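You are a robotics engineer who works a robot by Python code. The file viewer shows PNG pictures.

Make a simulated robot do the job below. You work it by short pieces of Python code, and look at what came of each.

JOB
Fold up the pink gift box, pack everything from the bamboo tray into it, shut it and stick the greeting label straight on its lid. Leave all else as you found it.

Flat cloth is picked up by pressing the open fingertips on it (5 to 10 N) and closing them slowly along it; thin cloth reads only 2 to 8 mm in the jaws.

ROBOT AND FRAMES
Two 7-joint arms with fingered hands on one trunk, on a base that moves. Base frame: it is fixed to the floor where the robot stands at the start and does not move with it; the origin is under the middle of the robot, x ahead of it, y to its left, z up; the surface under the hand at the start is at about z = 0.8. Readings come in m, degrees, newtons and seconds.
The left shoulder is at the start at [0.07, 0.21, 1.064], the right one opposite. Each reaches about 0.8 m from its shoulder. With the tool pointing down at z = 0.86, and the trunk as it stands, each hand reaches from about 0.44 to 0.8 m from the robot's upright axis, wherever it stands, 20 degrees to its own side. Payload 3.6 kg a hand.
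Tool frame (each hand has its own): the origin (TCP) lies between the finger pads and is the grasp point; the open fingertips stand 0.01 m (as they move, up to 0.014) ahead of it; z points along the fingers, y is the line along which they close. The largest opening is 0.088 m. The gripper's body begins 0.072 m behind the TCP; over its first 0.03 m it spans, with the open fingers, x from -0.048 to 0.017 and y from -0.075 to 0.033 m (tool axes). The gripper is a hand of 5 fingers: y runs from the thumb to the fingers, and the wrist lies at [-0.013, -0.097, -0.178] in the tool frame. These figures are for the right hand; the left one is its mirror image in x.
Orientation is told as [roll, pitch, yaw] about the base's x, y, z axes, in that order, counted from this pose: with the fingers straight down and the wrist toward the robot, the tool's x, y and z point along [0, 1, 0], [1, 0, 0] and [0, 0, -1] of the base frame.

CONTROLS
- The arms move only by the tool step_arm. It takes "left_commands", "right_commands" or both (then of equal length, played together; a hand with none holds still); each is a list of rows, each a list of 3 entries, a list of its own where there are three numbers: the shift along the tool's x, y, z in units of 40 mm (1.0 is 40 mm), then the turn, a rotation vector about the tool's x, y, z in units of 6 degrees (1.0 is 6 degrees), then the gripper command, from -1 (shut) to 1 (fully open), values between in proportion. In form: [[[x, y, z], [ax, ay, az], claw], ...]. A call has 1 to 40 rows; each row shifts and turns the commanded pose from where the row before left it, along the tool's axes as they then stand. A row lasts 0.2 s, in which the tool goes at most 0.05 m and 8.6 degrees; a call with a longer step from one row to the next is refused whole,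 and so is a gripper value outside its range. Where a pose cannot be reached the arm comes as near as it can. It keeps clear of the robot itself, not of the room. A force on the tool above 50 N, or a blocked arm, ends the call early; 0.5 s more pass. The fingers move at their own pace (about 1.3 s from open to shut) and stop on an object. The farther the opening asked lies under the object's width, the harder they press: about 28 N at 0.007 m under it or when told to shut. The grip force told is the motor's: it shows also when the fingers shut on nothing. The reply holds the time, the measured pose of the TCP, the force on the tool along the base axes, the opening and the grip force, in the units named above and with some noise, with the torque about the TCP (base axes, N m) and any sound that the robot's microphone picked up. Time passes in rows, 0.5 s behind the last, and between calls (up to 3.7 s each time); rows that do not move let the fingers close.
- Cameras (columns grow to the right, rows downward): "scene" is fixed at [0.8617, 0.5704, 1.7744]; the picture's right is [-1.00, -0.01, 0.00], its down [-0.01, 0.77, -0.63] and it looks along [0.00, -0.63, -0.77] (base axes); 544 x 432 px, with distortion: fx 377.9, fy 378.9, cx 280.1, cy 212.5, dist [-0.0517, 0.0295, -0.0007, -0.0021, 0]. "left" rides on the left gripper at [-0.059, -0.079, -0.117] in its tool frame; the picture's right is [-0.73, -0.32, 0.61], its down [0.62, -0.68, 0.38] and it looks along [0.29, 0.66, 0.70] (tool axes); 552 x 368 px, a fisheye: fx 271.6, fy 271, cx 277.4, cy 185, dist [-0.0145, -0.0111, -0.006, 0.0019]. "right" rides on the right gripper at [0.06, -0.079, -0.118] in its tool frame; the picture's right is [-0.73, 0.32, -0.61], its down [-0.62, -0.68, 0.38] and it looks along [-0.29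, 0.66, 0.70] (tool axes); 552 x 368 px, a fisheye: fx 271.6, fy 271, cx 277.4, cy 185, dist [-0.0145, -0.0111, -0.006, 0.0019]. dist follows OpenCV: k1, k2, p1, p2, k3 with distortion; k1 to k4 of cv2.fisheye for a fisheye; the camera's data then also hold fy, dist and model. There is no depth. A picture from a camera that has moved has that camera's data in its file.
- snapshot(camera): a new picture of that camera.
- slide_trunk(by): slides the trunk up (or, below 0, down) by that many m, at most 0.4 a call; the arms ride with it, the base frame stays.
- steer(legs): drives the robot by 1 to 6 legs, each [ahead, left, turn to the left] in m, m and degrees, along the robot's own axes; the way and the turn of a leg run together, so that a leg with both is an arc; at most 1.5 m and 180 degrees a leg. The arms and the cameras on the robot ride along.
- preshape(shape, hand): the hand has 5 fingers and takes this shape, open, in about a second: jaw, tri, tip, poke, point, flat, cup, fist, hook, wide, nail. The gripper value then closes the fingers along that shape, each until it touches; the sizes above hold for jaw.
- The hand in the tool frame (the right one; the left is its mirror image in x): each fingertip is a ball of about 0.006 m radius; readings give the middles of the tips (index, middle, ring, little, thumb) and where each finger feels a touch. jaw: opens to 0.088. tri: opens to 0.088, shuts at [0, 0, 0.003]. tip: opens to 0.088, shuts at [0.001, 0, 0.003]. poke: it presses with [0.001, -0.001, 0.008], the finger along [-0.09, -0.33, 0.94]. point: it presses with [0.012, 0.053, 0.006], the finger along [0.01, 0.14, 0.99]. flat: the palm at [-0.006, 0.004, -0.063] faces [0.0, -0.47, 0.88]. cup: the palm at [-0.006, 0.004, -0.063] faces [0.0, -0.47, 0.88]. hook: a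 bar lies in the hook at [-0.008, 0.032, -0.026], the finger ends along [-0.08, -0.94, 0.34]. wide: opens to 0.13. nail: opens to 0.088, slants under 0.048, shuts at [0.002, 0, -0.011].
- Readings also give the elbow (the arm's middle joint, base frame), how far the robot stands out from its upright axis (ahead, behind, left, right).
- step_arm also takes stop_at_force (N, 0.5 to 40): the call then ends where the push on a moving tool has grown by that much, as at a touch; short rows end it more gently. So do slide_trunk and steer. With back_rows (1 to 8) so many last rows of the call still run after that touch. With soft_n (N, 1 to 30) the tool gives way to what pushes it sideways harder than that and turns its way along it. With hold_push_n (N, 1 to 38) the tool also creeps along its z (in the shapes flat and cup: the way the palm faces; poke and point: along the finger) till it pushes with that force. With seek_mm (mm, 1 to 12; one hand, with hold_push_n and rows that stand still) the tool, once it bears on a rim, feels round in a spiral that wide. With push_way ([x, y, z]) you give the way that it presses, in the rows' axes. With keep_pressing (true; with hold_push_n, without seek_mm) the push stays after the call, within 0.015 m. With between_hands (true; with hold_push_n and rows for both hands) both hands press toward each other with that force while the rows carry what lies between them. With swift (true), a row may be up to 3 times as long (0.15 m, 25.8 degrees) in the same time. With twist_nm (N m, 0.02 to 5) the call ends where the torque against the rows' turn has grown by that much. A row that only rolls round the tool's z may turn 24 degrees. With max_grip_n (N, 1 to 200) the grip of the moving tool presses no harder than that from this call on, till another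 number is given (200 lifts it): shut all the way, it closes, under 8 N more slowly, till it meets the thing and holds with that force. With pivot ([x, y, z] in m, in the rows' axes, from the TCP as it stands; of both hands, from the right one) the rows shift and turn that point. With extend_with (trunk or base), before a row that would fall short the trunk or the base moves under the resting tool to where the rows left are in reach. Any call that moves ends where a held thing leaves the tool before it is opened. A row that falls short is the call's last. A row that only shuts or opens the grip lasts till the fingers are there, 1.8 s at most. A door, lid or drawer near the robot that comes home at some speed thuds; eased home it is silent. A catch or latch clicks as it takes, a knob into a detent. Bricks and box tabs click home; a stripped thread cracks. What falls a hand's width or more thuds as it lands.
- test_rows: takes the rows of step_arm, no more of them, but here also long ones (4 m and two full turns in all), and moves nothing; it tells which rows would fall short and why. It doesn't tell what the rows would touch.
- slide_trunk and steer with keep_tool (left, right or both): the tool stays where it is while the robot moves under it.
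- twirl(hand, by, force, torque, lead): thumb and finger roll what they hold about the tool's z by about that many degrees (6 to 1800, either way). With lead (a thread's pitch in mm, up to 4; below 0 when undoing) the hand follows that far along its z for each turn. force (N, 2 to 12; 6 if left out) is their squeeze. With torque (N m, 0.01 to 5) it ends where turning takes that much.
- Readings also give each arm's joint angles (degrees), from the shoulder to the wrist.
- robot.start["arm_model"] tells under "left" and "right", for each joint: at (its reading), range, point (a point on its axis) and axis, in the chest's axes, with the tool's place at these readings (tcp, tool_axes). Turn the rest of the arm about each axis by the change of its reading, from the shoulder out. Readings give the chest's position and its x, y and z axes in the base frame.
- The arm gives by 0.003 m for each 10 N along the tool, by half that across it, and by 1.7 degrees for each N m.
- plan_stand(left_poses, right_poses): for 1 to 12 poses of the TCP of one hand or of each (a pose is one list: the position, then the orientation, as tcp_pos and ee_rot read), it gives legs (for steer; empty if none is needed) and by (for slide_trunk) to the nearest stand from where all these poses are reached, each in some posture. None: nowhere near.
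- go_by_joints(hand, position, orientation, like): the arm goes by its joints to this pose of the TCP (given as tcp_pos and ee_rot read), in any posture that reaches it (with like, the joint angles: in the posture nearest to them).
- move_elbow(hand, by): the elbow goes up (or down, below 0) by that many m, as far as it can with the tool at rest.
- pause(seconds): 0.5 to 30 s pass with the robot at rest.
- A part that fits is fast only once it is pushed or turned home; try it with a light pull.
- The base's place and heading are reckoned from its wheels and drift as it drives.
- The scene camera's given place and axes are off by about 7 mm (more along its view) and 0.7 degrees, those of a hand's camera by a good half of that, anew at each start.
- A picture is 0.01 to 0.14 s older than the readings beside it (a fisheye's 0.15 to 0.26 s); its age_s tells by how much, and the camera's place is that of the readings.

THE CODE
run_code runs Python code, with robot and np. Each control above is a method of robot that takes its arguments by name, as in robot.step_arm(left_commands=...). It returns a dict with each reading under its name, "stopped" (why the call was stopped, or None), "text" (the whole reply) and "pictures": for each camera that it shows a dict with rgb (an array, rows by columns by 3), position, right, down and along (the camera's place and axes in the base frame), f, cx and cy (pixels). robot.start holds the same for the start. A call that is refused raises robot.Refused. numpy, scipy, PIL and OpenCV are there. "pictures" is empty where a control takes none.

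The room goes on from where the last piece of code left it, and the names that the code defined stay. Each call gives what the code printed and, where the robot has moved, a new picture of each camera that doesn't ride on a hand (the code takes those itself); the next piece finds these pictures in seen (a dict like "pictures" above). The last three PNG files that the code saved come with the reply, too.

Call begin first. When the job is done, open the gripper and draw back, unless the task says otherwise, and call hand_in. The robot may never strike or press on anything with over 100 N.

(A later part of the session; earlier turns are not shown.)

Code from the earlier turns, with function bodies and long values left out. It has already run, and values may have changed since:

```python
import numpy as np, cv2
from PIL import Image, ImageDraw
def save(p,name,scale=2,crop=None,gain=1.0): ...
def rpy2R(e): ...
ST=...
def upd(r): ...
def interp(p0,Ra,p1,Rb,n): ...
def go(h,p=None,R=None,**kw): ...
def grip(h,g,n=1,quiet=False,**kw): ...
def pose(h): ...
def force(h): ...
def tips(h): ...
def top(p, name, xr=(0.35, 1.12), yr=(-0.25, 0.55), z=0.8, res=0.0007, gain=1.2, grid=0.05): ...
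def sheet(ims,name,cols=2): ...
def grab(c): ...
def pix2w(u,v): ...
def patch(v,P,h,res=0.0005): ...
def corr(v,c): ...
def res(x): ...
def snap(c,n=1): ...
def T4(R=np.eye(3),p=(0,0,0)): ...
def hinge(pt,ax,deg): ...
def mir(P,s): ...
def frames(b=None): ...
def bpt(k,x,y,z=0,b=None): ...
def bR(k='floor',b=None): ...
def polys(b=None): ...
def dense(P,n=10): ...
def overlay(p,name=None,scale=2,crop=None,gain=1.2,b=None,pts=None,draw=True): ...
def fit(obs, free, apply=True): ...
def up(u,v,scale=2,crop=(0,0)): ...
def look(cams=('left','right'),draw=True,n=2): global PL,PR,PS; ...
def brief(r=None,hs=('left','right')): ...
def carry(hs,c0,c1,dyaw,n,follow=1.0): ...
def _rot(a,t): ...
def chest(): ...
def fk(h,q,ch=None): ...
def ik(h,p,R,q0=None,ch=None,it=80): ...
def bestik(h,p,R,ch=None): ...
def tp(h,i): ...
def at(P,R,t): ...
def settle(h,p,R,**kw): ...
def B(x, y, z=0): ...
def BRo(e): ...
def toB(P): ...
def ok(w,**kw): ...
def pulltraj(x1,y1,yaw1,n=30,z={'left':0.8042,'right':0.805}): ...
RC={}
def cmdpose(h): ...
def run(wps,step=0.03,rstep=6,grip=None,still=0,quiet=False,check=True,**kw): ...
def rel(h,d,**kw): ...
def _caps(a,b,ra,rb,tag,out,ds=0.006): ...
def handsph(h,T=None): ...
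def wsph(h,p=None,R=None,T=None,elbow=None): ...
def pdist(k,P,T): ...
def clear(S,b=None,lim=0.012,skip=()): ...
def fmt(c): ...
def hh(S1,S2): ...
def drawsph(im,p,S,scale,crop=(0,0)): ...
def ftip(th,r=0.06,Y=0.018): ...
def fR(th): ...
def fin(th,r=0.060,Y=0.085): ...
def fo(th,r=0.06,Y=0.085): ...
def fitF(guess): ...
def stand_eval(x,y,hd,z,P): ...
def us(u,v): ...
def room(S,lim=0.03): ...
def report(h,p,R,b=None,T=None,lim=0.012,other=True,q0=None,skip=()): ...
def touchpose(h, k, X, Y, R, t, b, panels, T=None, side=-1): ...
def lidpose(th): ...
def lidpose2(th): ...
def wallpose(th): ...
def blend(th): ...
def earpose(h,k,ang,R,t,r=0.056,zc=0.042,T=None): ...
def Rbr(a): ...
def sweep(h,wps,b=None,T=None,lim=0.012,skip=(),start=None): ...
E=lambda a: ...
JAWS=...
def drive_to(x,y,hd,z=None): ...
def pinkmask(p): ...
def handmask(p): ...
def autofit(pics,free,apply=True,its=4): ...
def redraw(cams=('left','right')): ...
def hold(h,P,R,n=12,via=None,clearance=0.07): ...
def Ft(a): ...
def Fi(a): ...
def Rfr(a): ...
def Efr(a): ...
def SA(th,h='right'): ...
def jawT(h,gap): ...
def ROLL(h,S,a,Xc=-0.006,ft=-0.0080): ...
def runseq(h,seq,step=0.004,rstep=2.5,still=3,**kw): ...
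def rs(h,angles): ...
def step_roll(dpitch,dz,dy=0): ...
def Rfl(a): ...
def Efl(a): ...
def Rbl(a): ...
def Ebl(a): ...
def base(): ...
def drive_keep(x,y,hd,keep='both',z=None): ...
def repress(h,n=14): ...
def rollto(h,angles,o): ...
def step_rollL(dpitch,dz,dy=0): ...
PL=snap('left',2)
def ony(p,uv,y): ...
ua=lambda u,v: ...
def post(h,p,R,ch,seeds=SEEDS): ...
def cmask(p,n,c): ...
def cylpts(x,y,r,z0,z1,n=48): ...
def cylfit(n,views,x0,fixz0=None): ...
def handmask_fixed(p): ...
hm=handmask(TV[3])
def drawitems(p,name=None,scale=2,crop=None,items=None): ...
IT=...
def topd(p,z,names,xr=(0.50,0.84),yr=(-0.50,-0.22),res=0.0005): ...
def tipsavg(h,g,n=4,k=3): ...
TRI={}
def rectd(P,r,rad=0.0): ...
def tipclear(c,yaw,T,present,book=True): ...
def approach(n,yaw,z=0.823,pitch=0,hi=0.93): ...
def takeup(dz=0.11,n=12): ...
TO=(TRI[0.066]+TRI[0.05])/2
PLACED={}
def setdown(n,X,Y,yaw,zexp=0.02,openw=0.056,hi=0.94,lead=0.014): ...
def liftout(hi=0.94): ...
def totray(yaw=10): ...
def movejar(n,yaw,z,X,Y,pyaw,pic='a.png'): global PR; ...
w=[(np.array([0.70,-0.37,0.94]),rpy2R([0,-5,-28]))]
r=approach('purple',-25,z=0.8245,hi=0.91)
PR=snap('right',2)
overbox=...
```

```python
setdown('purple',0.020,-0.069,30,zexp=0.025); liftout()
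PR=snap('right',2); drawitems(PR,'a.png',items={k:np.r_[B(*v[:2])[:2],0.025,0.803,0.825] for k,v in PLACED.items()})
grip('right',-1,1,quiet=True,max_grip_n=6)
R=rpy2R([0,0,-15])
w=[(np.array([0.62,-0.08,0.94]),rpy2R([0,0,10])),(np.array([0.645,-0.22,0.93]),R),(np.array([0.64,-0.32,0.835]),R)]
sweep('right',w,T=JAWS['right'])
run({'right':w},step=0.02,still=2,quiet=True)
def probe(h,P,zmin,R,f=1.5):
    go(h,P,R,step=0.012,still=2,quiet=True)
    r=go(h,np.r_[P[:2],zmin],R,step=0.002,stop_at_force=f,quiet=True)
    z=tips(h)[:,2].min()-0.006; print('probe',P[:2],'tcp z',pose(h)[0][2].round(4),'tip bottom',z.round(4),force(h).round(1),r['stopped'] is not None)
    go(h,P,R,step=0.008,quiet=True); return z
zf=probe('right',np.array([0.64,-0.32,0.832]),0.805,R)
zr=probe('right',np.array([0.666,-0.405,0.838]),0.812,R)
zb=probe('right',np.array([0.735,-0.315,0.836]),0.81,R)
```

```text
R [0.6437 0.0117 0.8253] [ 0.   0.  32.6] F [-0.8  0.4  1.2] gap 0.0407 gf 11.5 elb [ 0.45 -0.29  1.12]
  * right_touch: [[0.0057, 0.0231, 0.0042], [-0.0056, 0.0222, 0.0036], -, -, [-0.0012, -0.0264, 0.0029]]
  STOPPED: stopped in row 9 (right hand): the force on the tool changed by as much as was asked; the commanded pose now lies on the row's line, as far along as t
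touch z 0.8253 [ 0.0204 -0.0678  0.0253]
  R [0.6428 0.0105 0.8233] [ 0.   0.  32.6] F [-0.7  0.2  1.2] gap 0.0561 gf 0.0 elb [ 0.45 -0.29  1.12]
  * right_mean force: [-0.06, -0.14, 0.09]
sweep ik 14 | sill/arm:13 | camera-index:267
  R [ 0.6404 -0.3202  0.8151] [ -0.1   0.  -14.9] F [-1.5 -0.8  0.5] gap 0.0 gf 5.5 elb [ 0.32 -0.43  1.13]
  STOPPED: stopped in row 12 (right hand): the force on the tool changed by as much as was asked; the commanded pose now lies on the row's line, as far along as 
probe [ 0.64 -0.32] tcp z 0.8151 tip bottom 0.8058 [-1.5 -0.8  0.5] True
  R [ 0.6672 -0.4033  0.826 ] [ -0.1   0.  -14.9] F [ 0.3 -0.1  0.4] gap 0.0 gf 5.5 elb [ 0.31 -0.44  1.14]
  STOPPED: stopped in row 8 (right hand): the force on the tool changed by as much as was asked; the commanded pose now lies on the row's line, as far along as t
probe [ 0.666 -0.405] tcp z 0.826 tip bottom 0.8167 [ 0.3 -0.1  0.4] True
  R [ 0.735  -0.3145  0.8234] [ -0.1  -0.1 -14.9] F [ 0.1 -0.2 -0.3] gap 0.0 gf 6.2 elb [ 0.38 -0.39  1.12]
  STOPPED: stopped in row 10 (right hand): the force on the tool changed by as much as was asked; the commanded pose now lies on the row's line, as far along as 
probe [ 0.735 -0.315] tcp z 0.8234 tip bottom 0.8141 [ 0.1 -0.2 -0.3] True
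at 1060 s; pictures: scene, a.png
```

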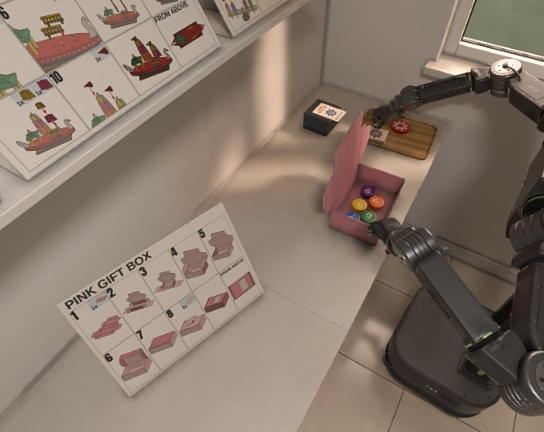

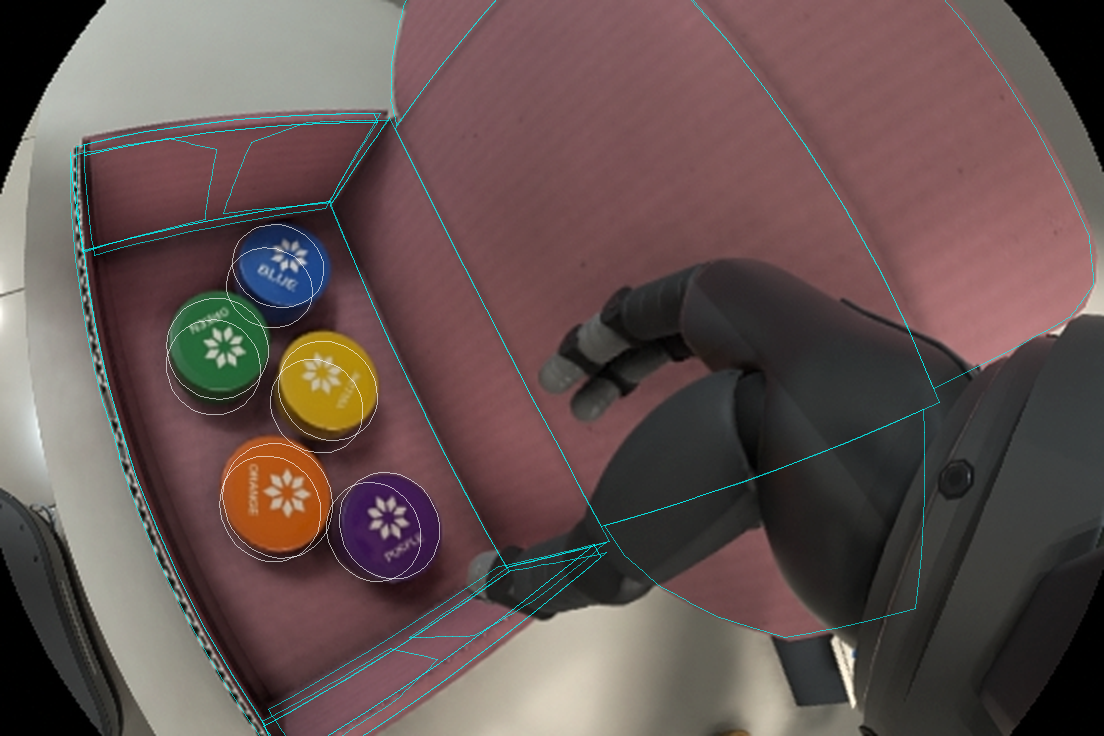

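```python
grip('right',1,1,quiet=True)
R=rpy2R([0,-1.2,-30]); c=np.r_[IT['red'][:2],0.832]
w=[(pose('right')[0]+[0,0,0.02],R),(c+[0,0,0.02],R),(c,R)]
sweep('right',w,T=TRI[0.088]); r=run({'right':w},step=0.012,still=5)
PR=snap('right',3); PR['hm']=hm
print(tips('right')[[0,1,4]])
im=top(PR,None,xr=(0.60,0.73),yr=(-0.475,-0.345),z=0.815,res=0.0002,gain=1.3,grid=0.01); d=ImageDraw.Draw(im,'RGBA')
def circ(d,c,r,xr,yr,res,col=(255,255,255,220)):
    u=(-c[1]+yr[1])/res; v=(xr[1]-c[0])/res; q=r/res; d.ellipse([u-q,v-q,u+q,v+q],outline=col)
circ(d,IT['red'],0.04,(0.60,0.73),(-0.475,-0.345),0.0002)
for t in tips('right')[[0,1,4]]: circ(d,t,0.006,(0.60,0.73),(-0.475,-0.345),0.0002,(0,255,0,255))
im.save('a.png'); save(PR,'r.png',2)
```

```text
sweep ik 23 | sill/arm:13 | camera-index:520
  R [ 0.6671 -0.4076  0.8319] [  0.1  -0.9 -30.3] F [-0.  -0.4  0.3] gap 0.0824 gf 0.0 elb [ 0.31 -0.43  1.13]
  * right_mean force: [0.13, -0.3, -0.23]
[[ 0.7121 -0.4261  0.8297]
 [ 0.7065 -0.4389  0.8301]
 [ 0.6234 -0.3823  0.8311]]
at 1071 s; pictures: scene, a.png, r.png
```

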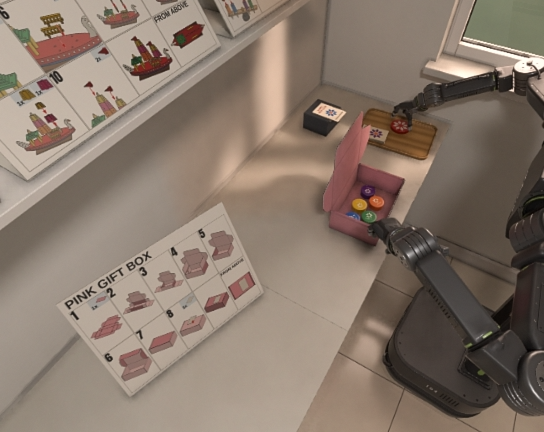

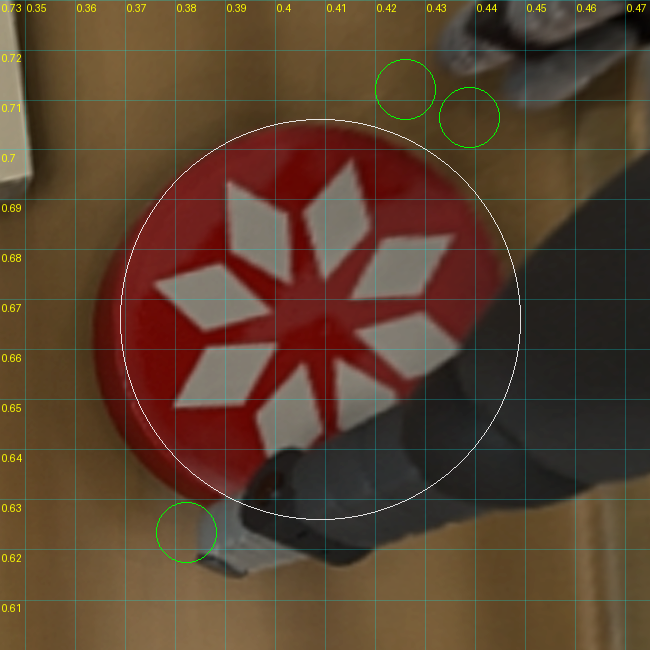

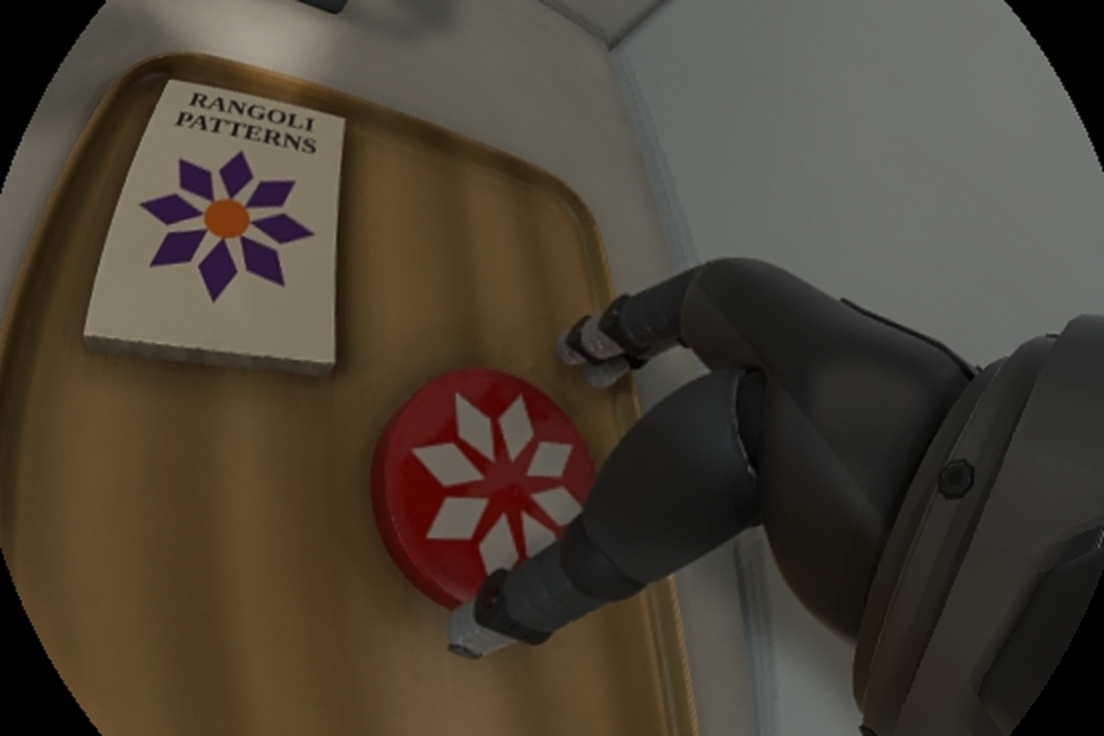

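```python
r=go('right',np.array([0.6665,-0.408,0.812]),R,step=0.002,stop_at_force=1.5)
print(tips('right')[[0,1,4]])
if pose('right')[0][2]<0.8175:
    r=grip('right',-1,6,max_grip_n=10); p,R=pose('right')
    r=run({'right':[(p+[0,0,0.02],R)]},step=0.004,still=3)
PR=snap('right',2); save(PR,'r.png',2)
```

```text
R [ 0.6661 -0.4078  0.8122] [  0.1  -0.9 -30.4] F [-0.2 -0.6 -0.4] gap 0.0824 gf 0.0 elb [ 0.32 -0.43  1.12]
  STOPPED: stopped in row 10 (right hand): the force on the tool changed by as much as was asked; the commanded pose now lies on the row's line, as far along as 
[[ 0.7111 -0.4264  0.81  ]
 [ 0.7055 -0.4392  0.8104]
 [ 0.6226 -0.3824  0.8114]]
  R [ 0.6665 -0.4076  0.8127] [  0.2  -1.  -30.3] F [ 1.1 -0.9  1.7] gap 0.076 gf 10.0 elb [ 0.32 -0.43  1.12]
  * right_mean force: [0.05, -0.34, 0.95]
  * right_touch: [[0.0064, 0.0378, -0.0021], [-0.0066, 0.0367, 0.0036], -, -, [0.0009, -0.0399, 0.0006]]
  R [ 0.666  -0.4083  0.833 ] [  0.2  -0.9 -30.3] F [-0.1 -0.2  0.1] gap 0.076 gf 9.9 elb [ 0.31 -0.44  1.13]
  * right_mean force: [-0.39, 0.01, -0.42]
  * right_touch: [[0.0069, 0.0377, -0.0007], [-0.0067, 0.0373, 0.0023], -, -, [0.0001, -0.0401, 0.0]]
at 1077 s; pictures: scene, r.png
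```

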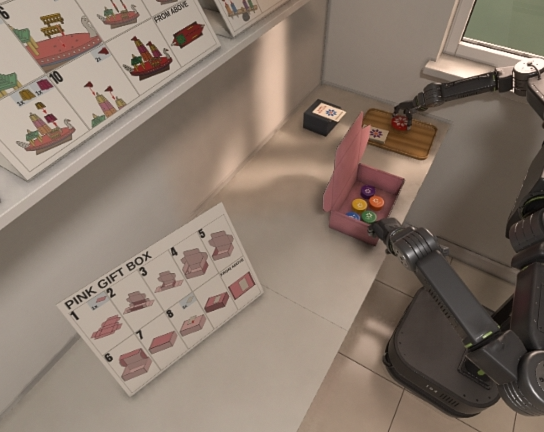

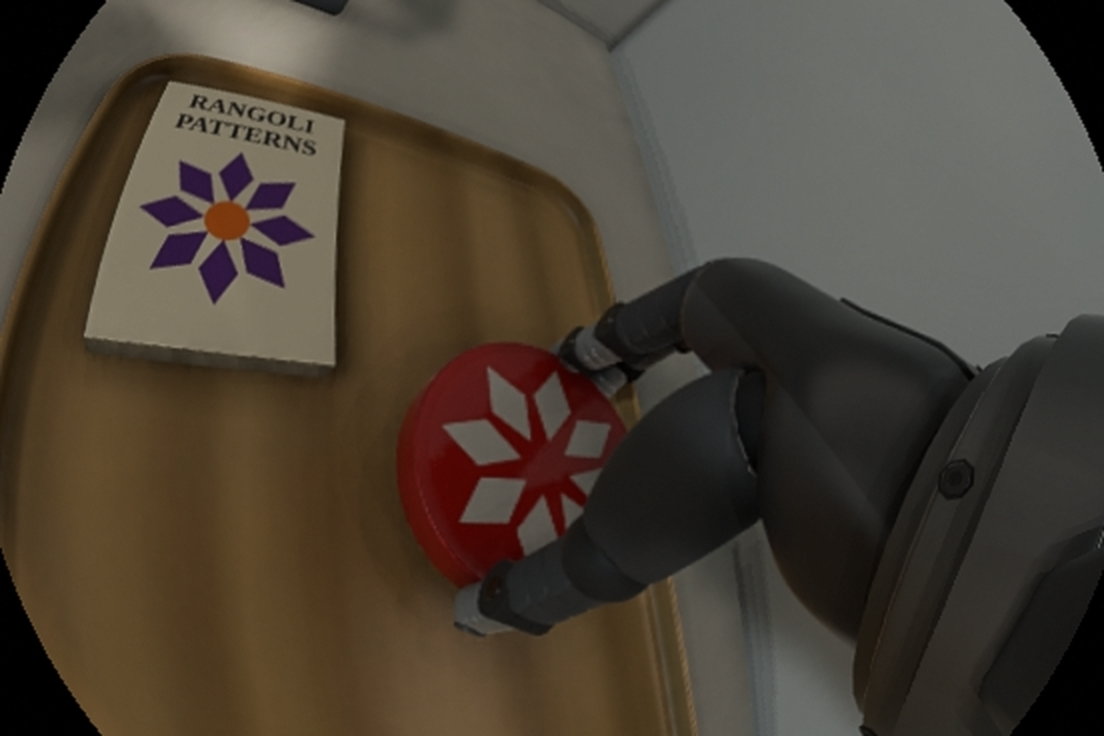

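```python
p,R=pose('right')
run({'right':[(np.array([p[0],p[1]+0.02,0.88]),R),(np.array([0.66,-0.33,0.93]),R)]},step=0.012,quiet=True)
report('right',B(0.003,-0.051,0.033),BRo([0,-1,15]),T=TRI[0.088],skip=('floor',),other=False)
r=overbox(0.003,-0.051,15,pitch=-1)
def setdown(n,X,Y,R,zexp,openw,hi=0.94,lead=0.014):
    run({'right':[(np.r_[B(X,Y)[:2],hi],R),(B(X,Y,zexp+lead),R)]},step=0.012,still=2,quiet=True)
    r=go('right',B(X,Y,zexp-0.012),R,step=0.0025,stop_at_force=1.5)
    p=pose('right')[0]; print('touch z',p[2].round(4),toB(p)); return r
r=setdown('red',0.003,-0.051,BRo([0,-1,15]),0.033,0.088)
look(draw=False)
```

```text
ik  20 |  | 
sweep ik 7 |  | camera-index:215
  R [0.6251 0.0264 0.9398] [-0.2 -1.2 18. ] F [-1.   0.5  0.3] gap 0.0761 gf 9.9 elb [ 0.45 -0.28  1.22]
  * right_mean force: [0.39, 0.17, -0.26]
  * right_touch: [[0.0064, 0.0377, -0.0008], [-0.0061, 0.0377, 0.0042], -, -, [0.0005, -0.0394, 0.0004]]
  R [0.6258 0.0262 0.8353] [-0.2 -1.2 17.9] F [-0.5 -0.4  0.5] gap 0.0744 gf 10.1 elb [ 0.46 -0.27  1.15]
  * right_touch: [[0.0071, 0.0381, -0.0015], [-0.0072, 0.0382, 0.0043], -, -, [0.0005, -0.0404, 0.0005]]
  STOPPED: stopped in row 7 (right hand): the force on the tool changed by as much as was asked; the commanded pose now lies on the row's line, as far along as t
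touch z 0.8353 [ 0.0032 -0.0524  0.0353]
at 1090 s; pictures: scene, s.png, l.png, r.png
```

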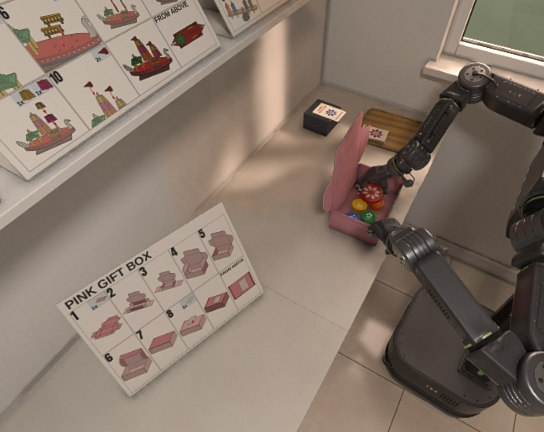

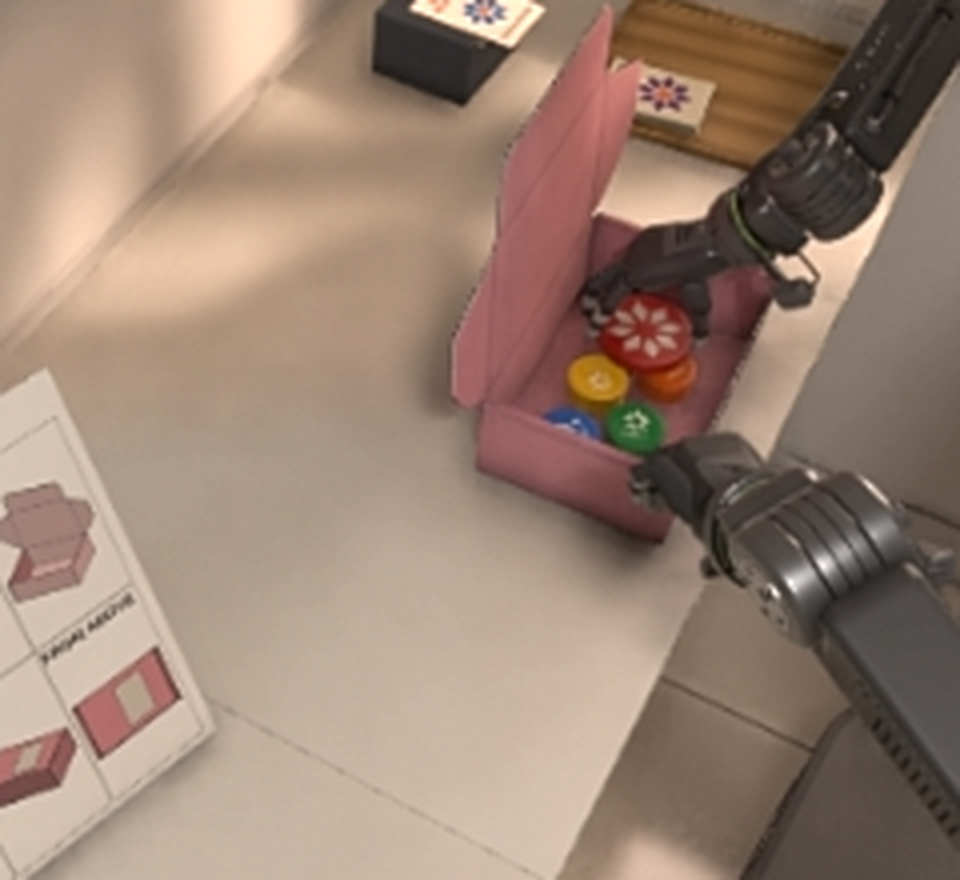

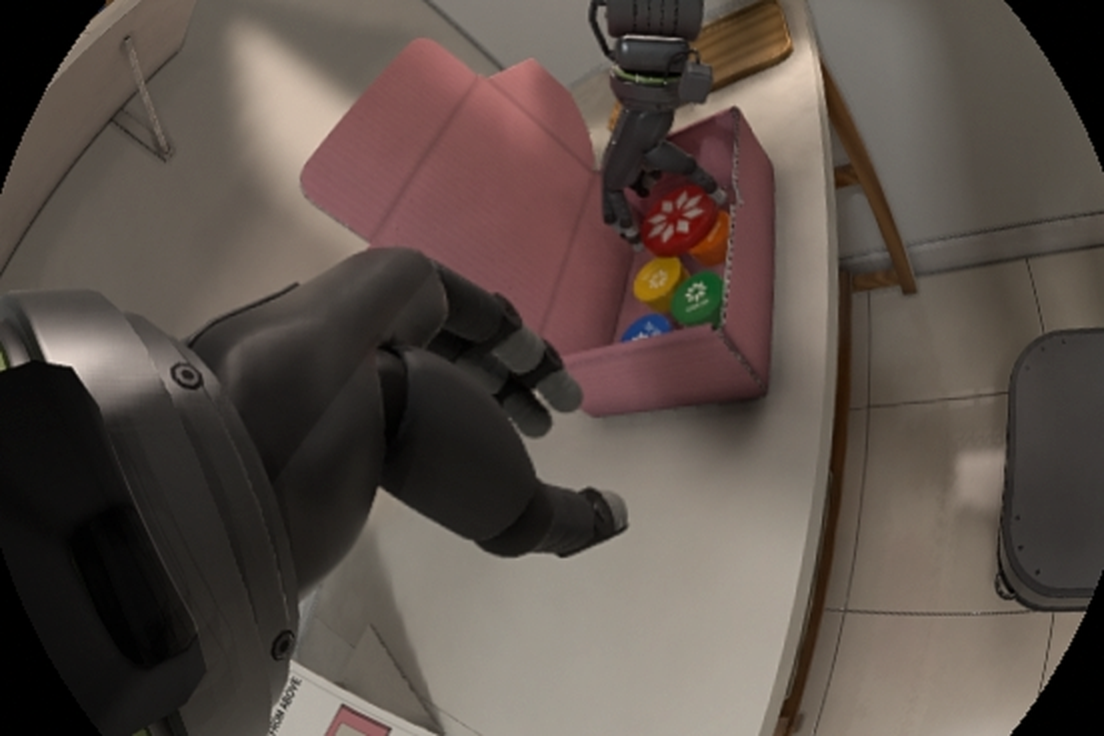

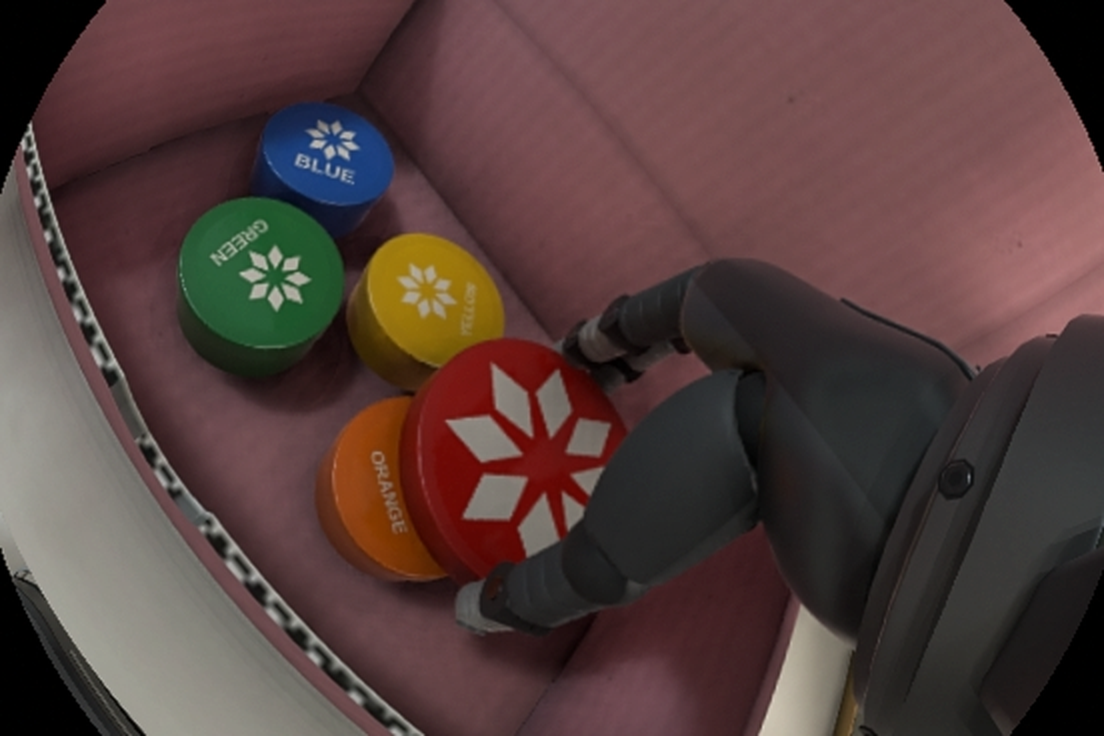

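```python
r=grip('right',1,5); liftout()
PR=snap('right',2); save(PR,'r.png',2)
BOOK=dict(c=np.array([0.744,-0.309]),yaw=6.5,hl=0.0525,hw=0.0373)
R=rpy2R([0,-1,-83.5]); c=np.r_[BOOK['c'],0.813]
for z in(0.813,0.9):
    for q,m,el in post('right',np.r_[c[:2],z],R,chest()): print(z,np.degrees(q).round(),round(m),el.round(2))
w=[(np.array([0.62,-0.08,0.94]),rpy2R([0,0,5])),(np.array([0.66,-0.24,0.92]),rpy2R([0,0,-35])),(np.r_[c[:2],0.88],R),(c,R)]
sweep('right',w); print(ok({'right':w}))
```

```text
R [0.6257 0.0264 0.8354] [-0.2 -1.2 18. ] F [-0.2  1.  -0.3] gap 0.0809 gf 0.0 elb [ 0.46 -0.27  1.15]
  * right_mean force: [0.08, 0.1, 0.29]
0.813 [  85.   21. -120.   47.   71.  -77.  115.] 4 [ 0.46 -0.27  1.11]
0.813 [ 58. -17.  46.  47. -80. -73.  66.] 6 [ 0.44 -0.12  1.01]
0.813 [  60.  -18.   50.   47.   97.   71. -115.] 5 [ 0.45 -0.11  1.01]
0.9 [ 100.   23. -129.   57.   82.  -80.  115.] 1 [ 0.45 -0.28  1.18]
0.9 [ 67. -23.  56.  57. -89. -75.  55.] 0 [ 0.46 -0.09  1.05]
0.9 [  68.  -23.   56.   57.   90.   75. -125.] 0 [ 0.46 -0.09  1.05]
sweep ik 2 | table/middle:4 table/thumb:5 table/index:5 | camera-index:228
True
at 1097 s; pictures: scene, r.png
```

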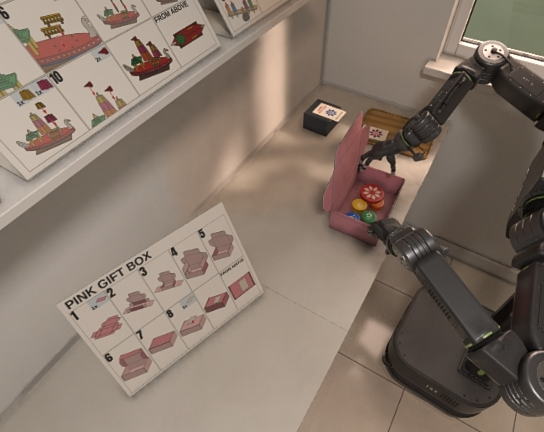

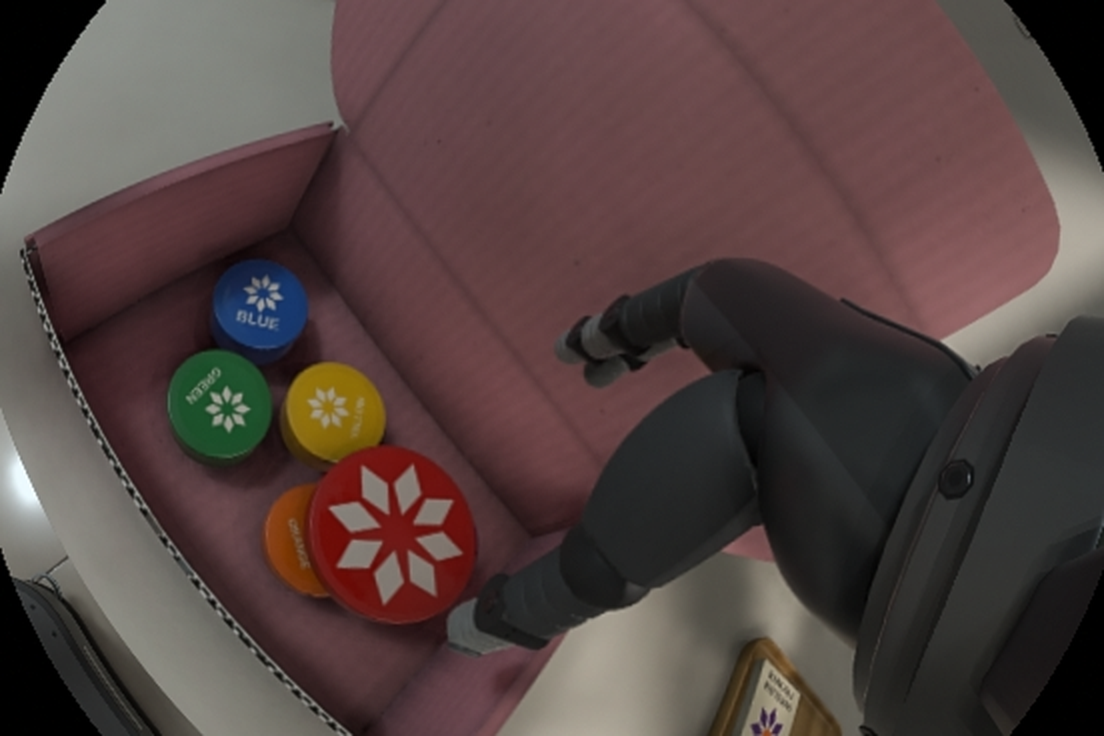

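```python
cp,cR=chest()
for dz in(0,0.04,0.08):
    ch=(cp+[0,0,dz],cR)
    for z in(0.813,0.88):
        q,err,m,el=ik('right',np.r_[c[:2],z],R,np.radians([85,21,-120,47,71,-77,115]),ch); print(dz,z,np.degrees(q).round(),round(m if err<0.002 else -1000*err),el.round(2))
```

```text
0 0.813 [  85.   21. -120.   47.   71.  -77.  115.] 4 [ 0.46 -0.27  1.11]
0 0.88 [  97.   22. -127.   55.   79.  -79.  115.] 2 [ 0.46 -0.28  1.16]
0.04 0.813 [  77.   18. -113.   39.   65.  -75.  113.] 6 [ 0.46 -0.25  1.11]
0.04 0.88 [  90.   22. -123.   51.   75.  -78.  116.] 3 [ 0.46 -0.28  1.17]
0.08 0.813 [ 68.  11. -98.  21.  53. -71. 106.] 10 [ 0.45 -0.21  1.11]
0.08 0.88 [  83.   20. -118.   45.   69.  -76.  115.] 5 [ 0.46 -0.26  1.18]
at 1097 s; pictures: none, as the robot has not moved
```

```python
r=upd(robot.slide_trunk(by=0.05,keep_tool='both')); RC.clear()
w=[(np.array([0.61,-0.09,0.94]),rpy2R([0,0,5])),(np.array([0.66,-0.26,0.90]),rpy2R([0,0,-30])),(np.r_[c[:2],0.85],R),(np.r_[c[:2],0.831],R)]
wst=sweep('right',w,lim=0.05,skip=('floor',))
r=run({'right':w},step=0.015,rstep=4,still=4)
PR=snap('right',3)
xr=(0.67,0.83); yr=(-0.39,-0.23); res=0.00022
im=top(PR,None,xr=xr,yr=yr,z=0.8125,res=res,gain=1.3,grid=0.01); d=ImageDraw.Draw(im,'RGBA')
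for t in tips('right')[[0,1,4]]: circ(d,t,0.006,xr,yr,res,(0,255,0,255))
im.save('a.png'); save(PR,'r.png',2); print(tips('right')[[0,1,4]],ST['right_joint angles'])
```

```text
sweep ik 5 | table/middle:22 table/thumb:23 table/index:23 lid/middle:27 Wr/middle:35 lid/index:35 Wr/index:37 Sr/middle:50 Tr/middle:50 | camera-index:229
  R [ 0.7441 -0.3086  0.8305] [ -0.3  -0.9 -83.1] F [-0.8  0.4  0.3] gap 0.081 gf 0.0 elb [ 0.46 -0.26  1.13]
  * right_mean force: [-0.52, 0.08, 0.53]
[[ 0.7561 -0.3558  0.8281]
 [ 0.7428 -0.3591  0.8273]
 [ 0.7382 -0.2586  0.8284]] [80.8, 18.8, -117.6, 42.5, 68.8, -74.9, 114.3]
at 1110 s; pictures: scene, a.png, r.png
```

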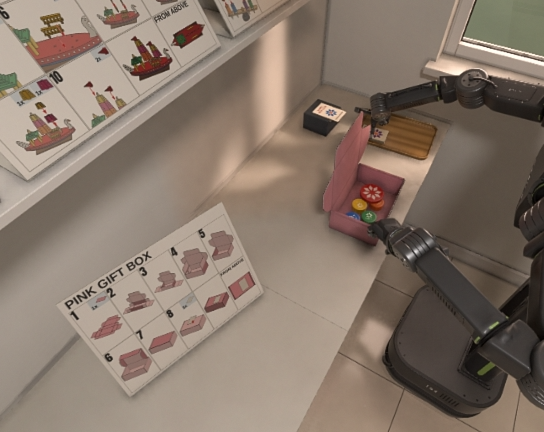

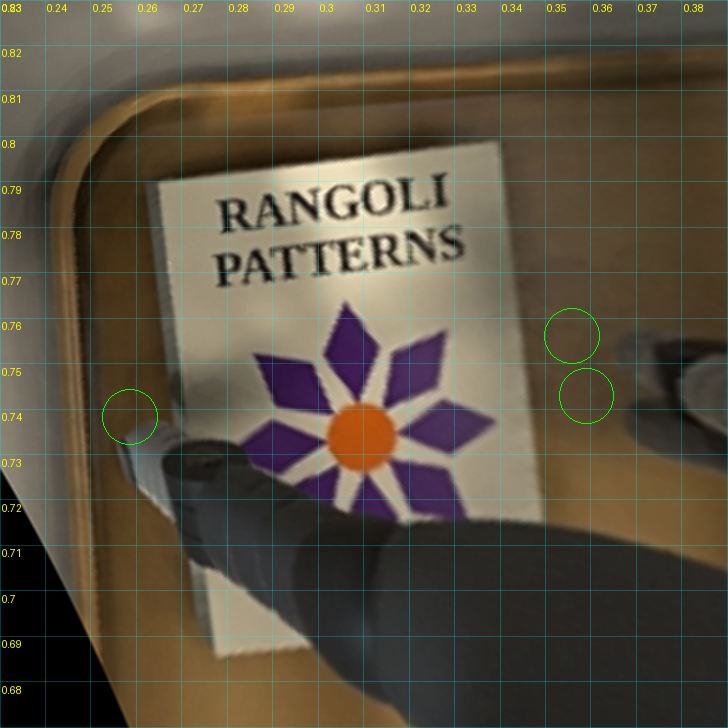

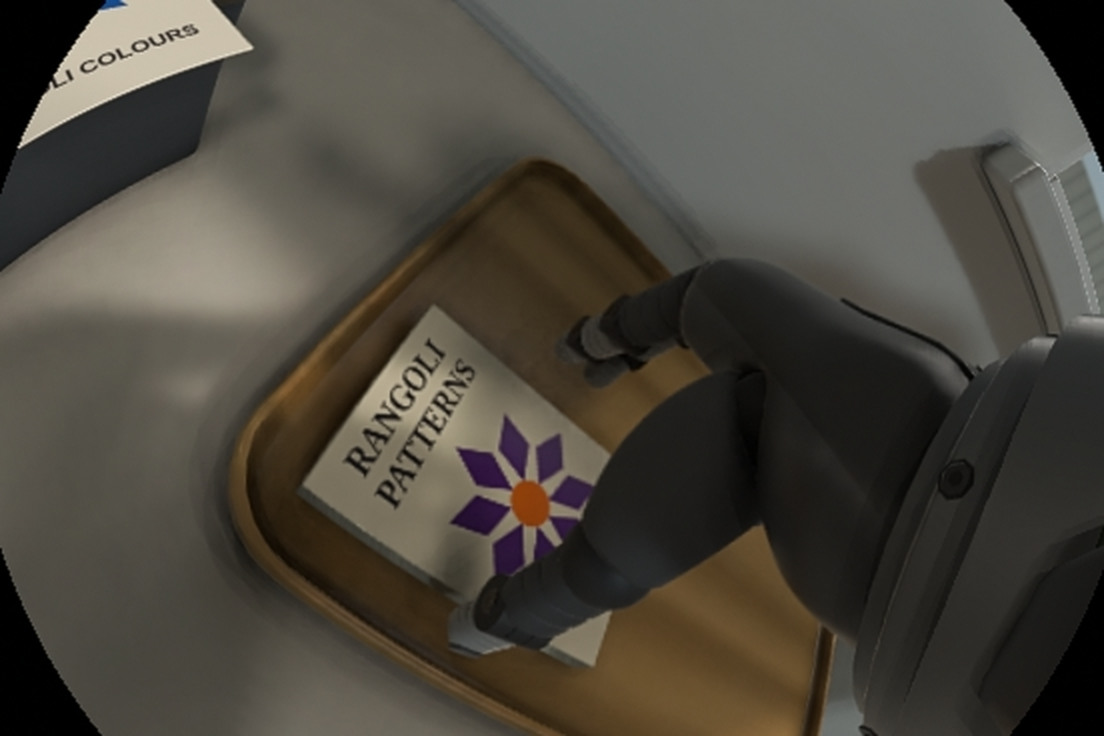

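```python
c=np.array([0.744,-0.3112,0.831])
go('right',c,R,step=0.003,still=1,quiet=True)
r=go('right',np.r_[c[:2],0.810],R,step=0.002,stop_at_force=1.5)
print(tips('right')[[0,1,4]])
if pose('right')[0][2]<0.8165:
    r=grip('right',-1,6,max_grip_n=12); p,R=pose('right')
    r=run({'right':[(p+[0,0,0.022],R)]},step=0.004,still=3)
PR=snap('right',2); save(PR,'r.png',2)
```

```text
R [ 0.7442 -0.3127  0.8129] [ -0.3  -1.  -83.1] F [ 0.2 -0.3  0.5] gap 0.0809 gf 0.0 elb [ 0.46 -0.25  1.12]
  STOPPED: stopped in row 11 (right hand): the force on the tool changed by as much as was asked; the commanded pose now lies on the row's line, as far along as 
[[ 0.7563 -0.3599  0.8106]
 [ 0.7431 -0.3631  0.8113]
 [ 0.7384 -0.2626  0.8107]]
  R [ 0.7443 -0.3131  0.8133] [ -0.2  -1.  -83.1] F [-0.2 -0.4  1.5] gap 0.0763 gf 11.7 elb [ 0.46 -0.25  1.12]
  * right_mean force: [-0.13, -0.12, 1.18]
  * right_touch: [[0.0069, 0.038, 0.0004], [-0.007, 0.0368, 0.003], -, -, [-0.0004, -0.0383, 0.0005]]
  R [ 0.7447 -0.3145  0.8361] [ -0.3  -0.9 -83.1] F [ 0.5 -0.1 -1.5] gap 0.0764 gf 12.3 elb [ 0.45 -0.27  1.13]
  * right_mean force: [-0.12, -0.36, -0.66]
  * right_touch: [[0.007, 0.037, 0.0005], [-0.0065, 0.0371, 0.0028], -, -, [-0.0004, -0.0374, 0.0004]]
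at 1120 s; pictures: scene, r.png
```

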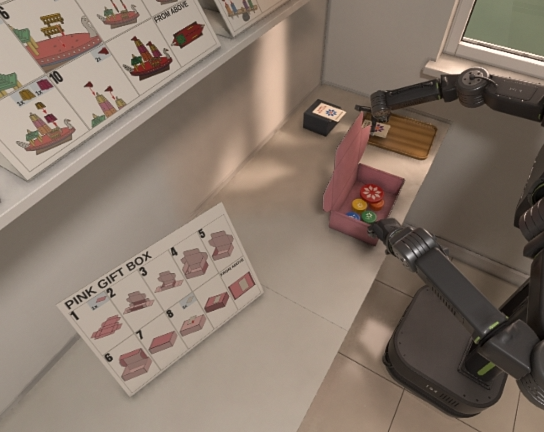

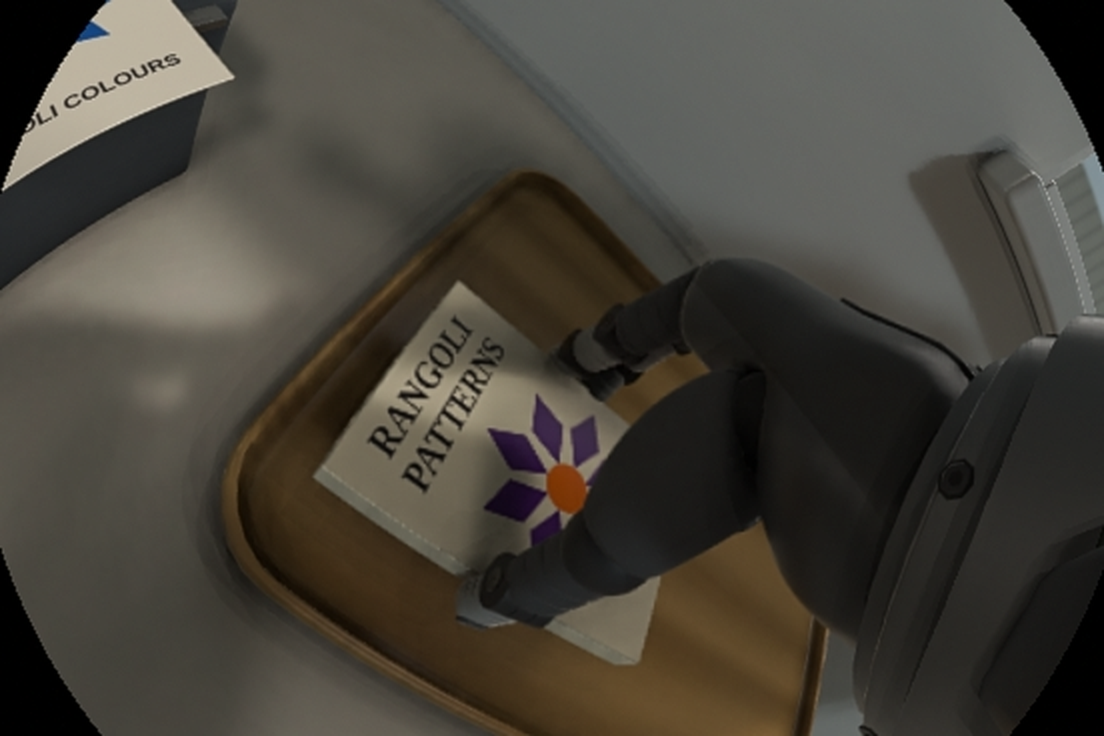

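```python
Rb=BRo([0,-1,0])
w=[(np.array([0.71,-0.315,0.865]),rpy2R([0,-1,-62])),(np.array([0.64,-0.25,0.92]),rpy2R([0,-1,-25])),(np.array([0.615,-0.09,0.935]),Rb),(np.r_[B(0.003,0.046)[:2],0.935],Rb)]
wst=sweep('right',w+[(B(0.003,0.046,0.034),Rb)],skip=('floor',))
r=run({'right':w},step=0.015,rstep=4,still=3)
PR=snap('right',2)
p,Rr=pose('right'); cor=[p+Rr@[sx*0.0525,sy*0.0373,-0.001] for sx in(1,-1) for sy in(1,-1)]
overlay(PR,'r.png',2,pts=cor)
```

```text
sweep ik 7 |  | camera-index:93
  R [0.6254 0.1263 0.9341] [-0.2 -1.1  2.4] F [-0.9  0.2 -0.3] gap 0.0764 gf 12.0 elb [ 0.48 -0.16  1.21]
  * right_mean force: [0.6, -0.01, -0.6]
  * right_touch: [[0.0077, 0.0384, 0.0012], [-0.0069, 0.0384, 0.0043], -, -, [0.0002, -0.0363, -0.0006]]
at 1130 s; pictures: scene, r.png
```

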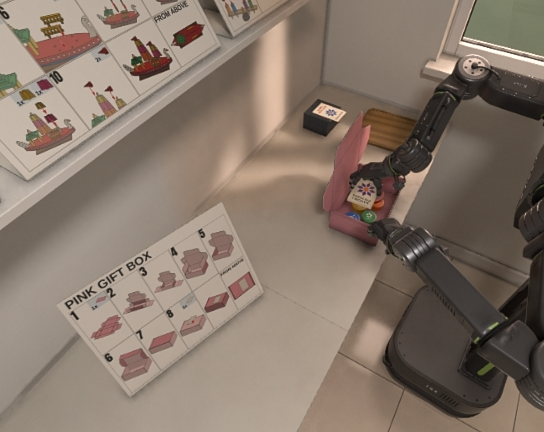

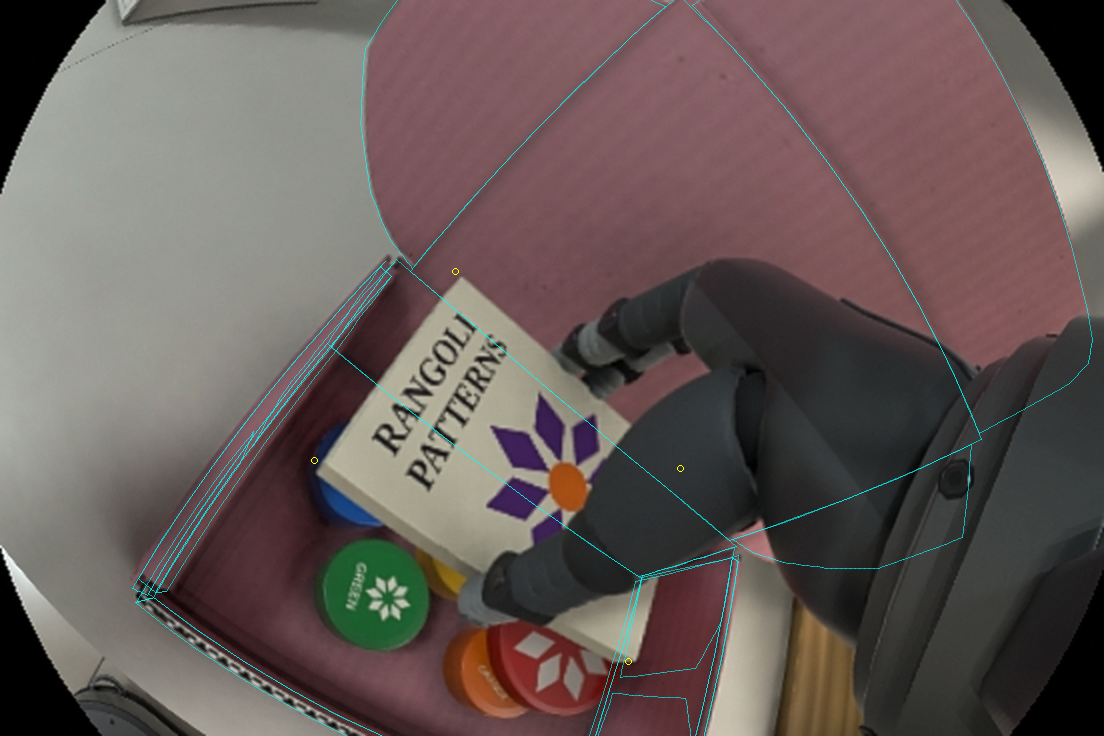

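```python
r=setdown('book',0.003,0.047,Rb,0.035,0.088,hi=0.935)
r=grip('right',1,5); liftout(0.935)
PR=snap('right',3); overlay(PR,'r.png',2,draw=False)
PS=snap('scene',4); save(PS,'s.png',5,(290,90,460,260))
top(PR,'a.png',xr=(0.52,0.72),yr=(-0.06,0.22),z=0.833,res=0.0003,grid=0.02)
```

```text
R [0.619  0.1266 0.8361] [-0.2 -1.1  2.4] F [-0.8  0.4  0.4] gap 0.0767 gf 12.7 elb [ 0.47 -0.16  1.13]
  * right_touch: [[0.0072, 0.0377, 0.0017], [-0.0071, 0.0379, 0.0044], -, -, [-0.0008, -0.0378, 0.0006]]
  STOPPED: stopped in row 8 (right hand): the force on the tool changed by as much as was asked; the commanded pose now lies on the row's line, as far along as t
touch z 0.8361 [0.0014 0.0482 0.0361]
  R [0.6197 0.1264 0.8357] [-0.2 -1.1  2.4] F [-0.3 -0.2 -0.6] gap 0.0862 gf 0.1 elb [ 0.47 -0.16  1.13]
  * right_mean force: [-0.18, -0.05, -0.05]
at 1140 s; pictures: scene, r.png, s.png, a.png
```

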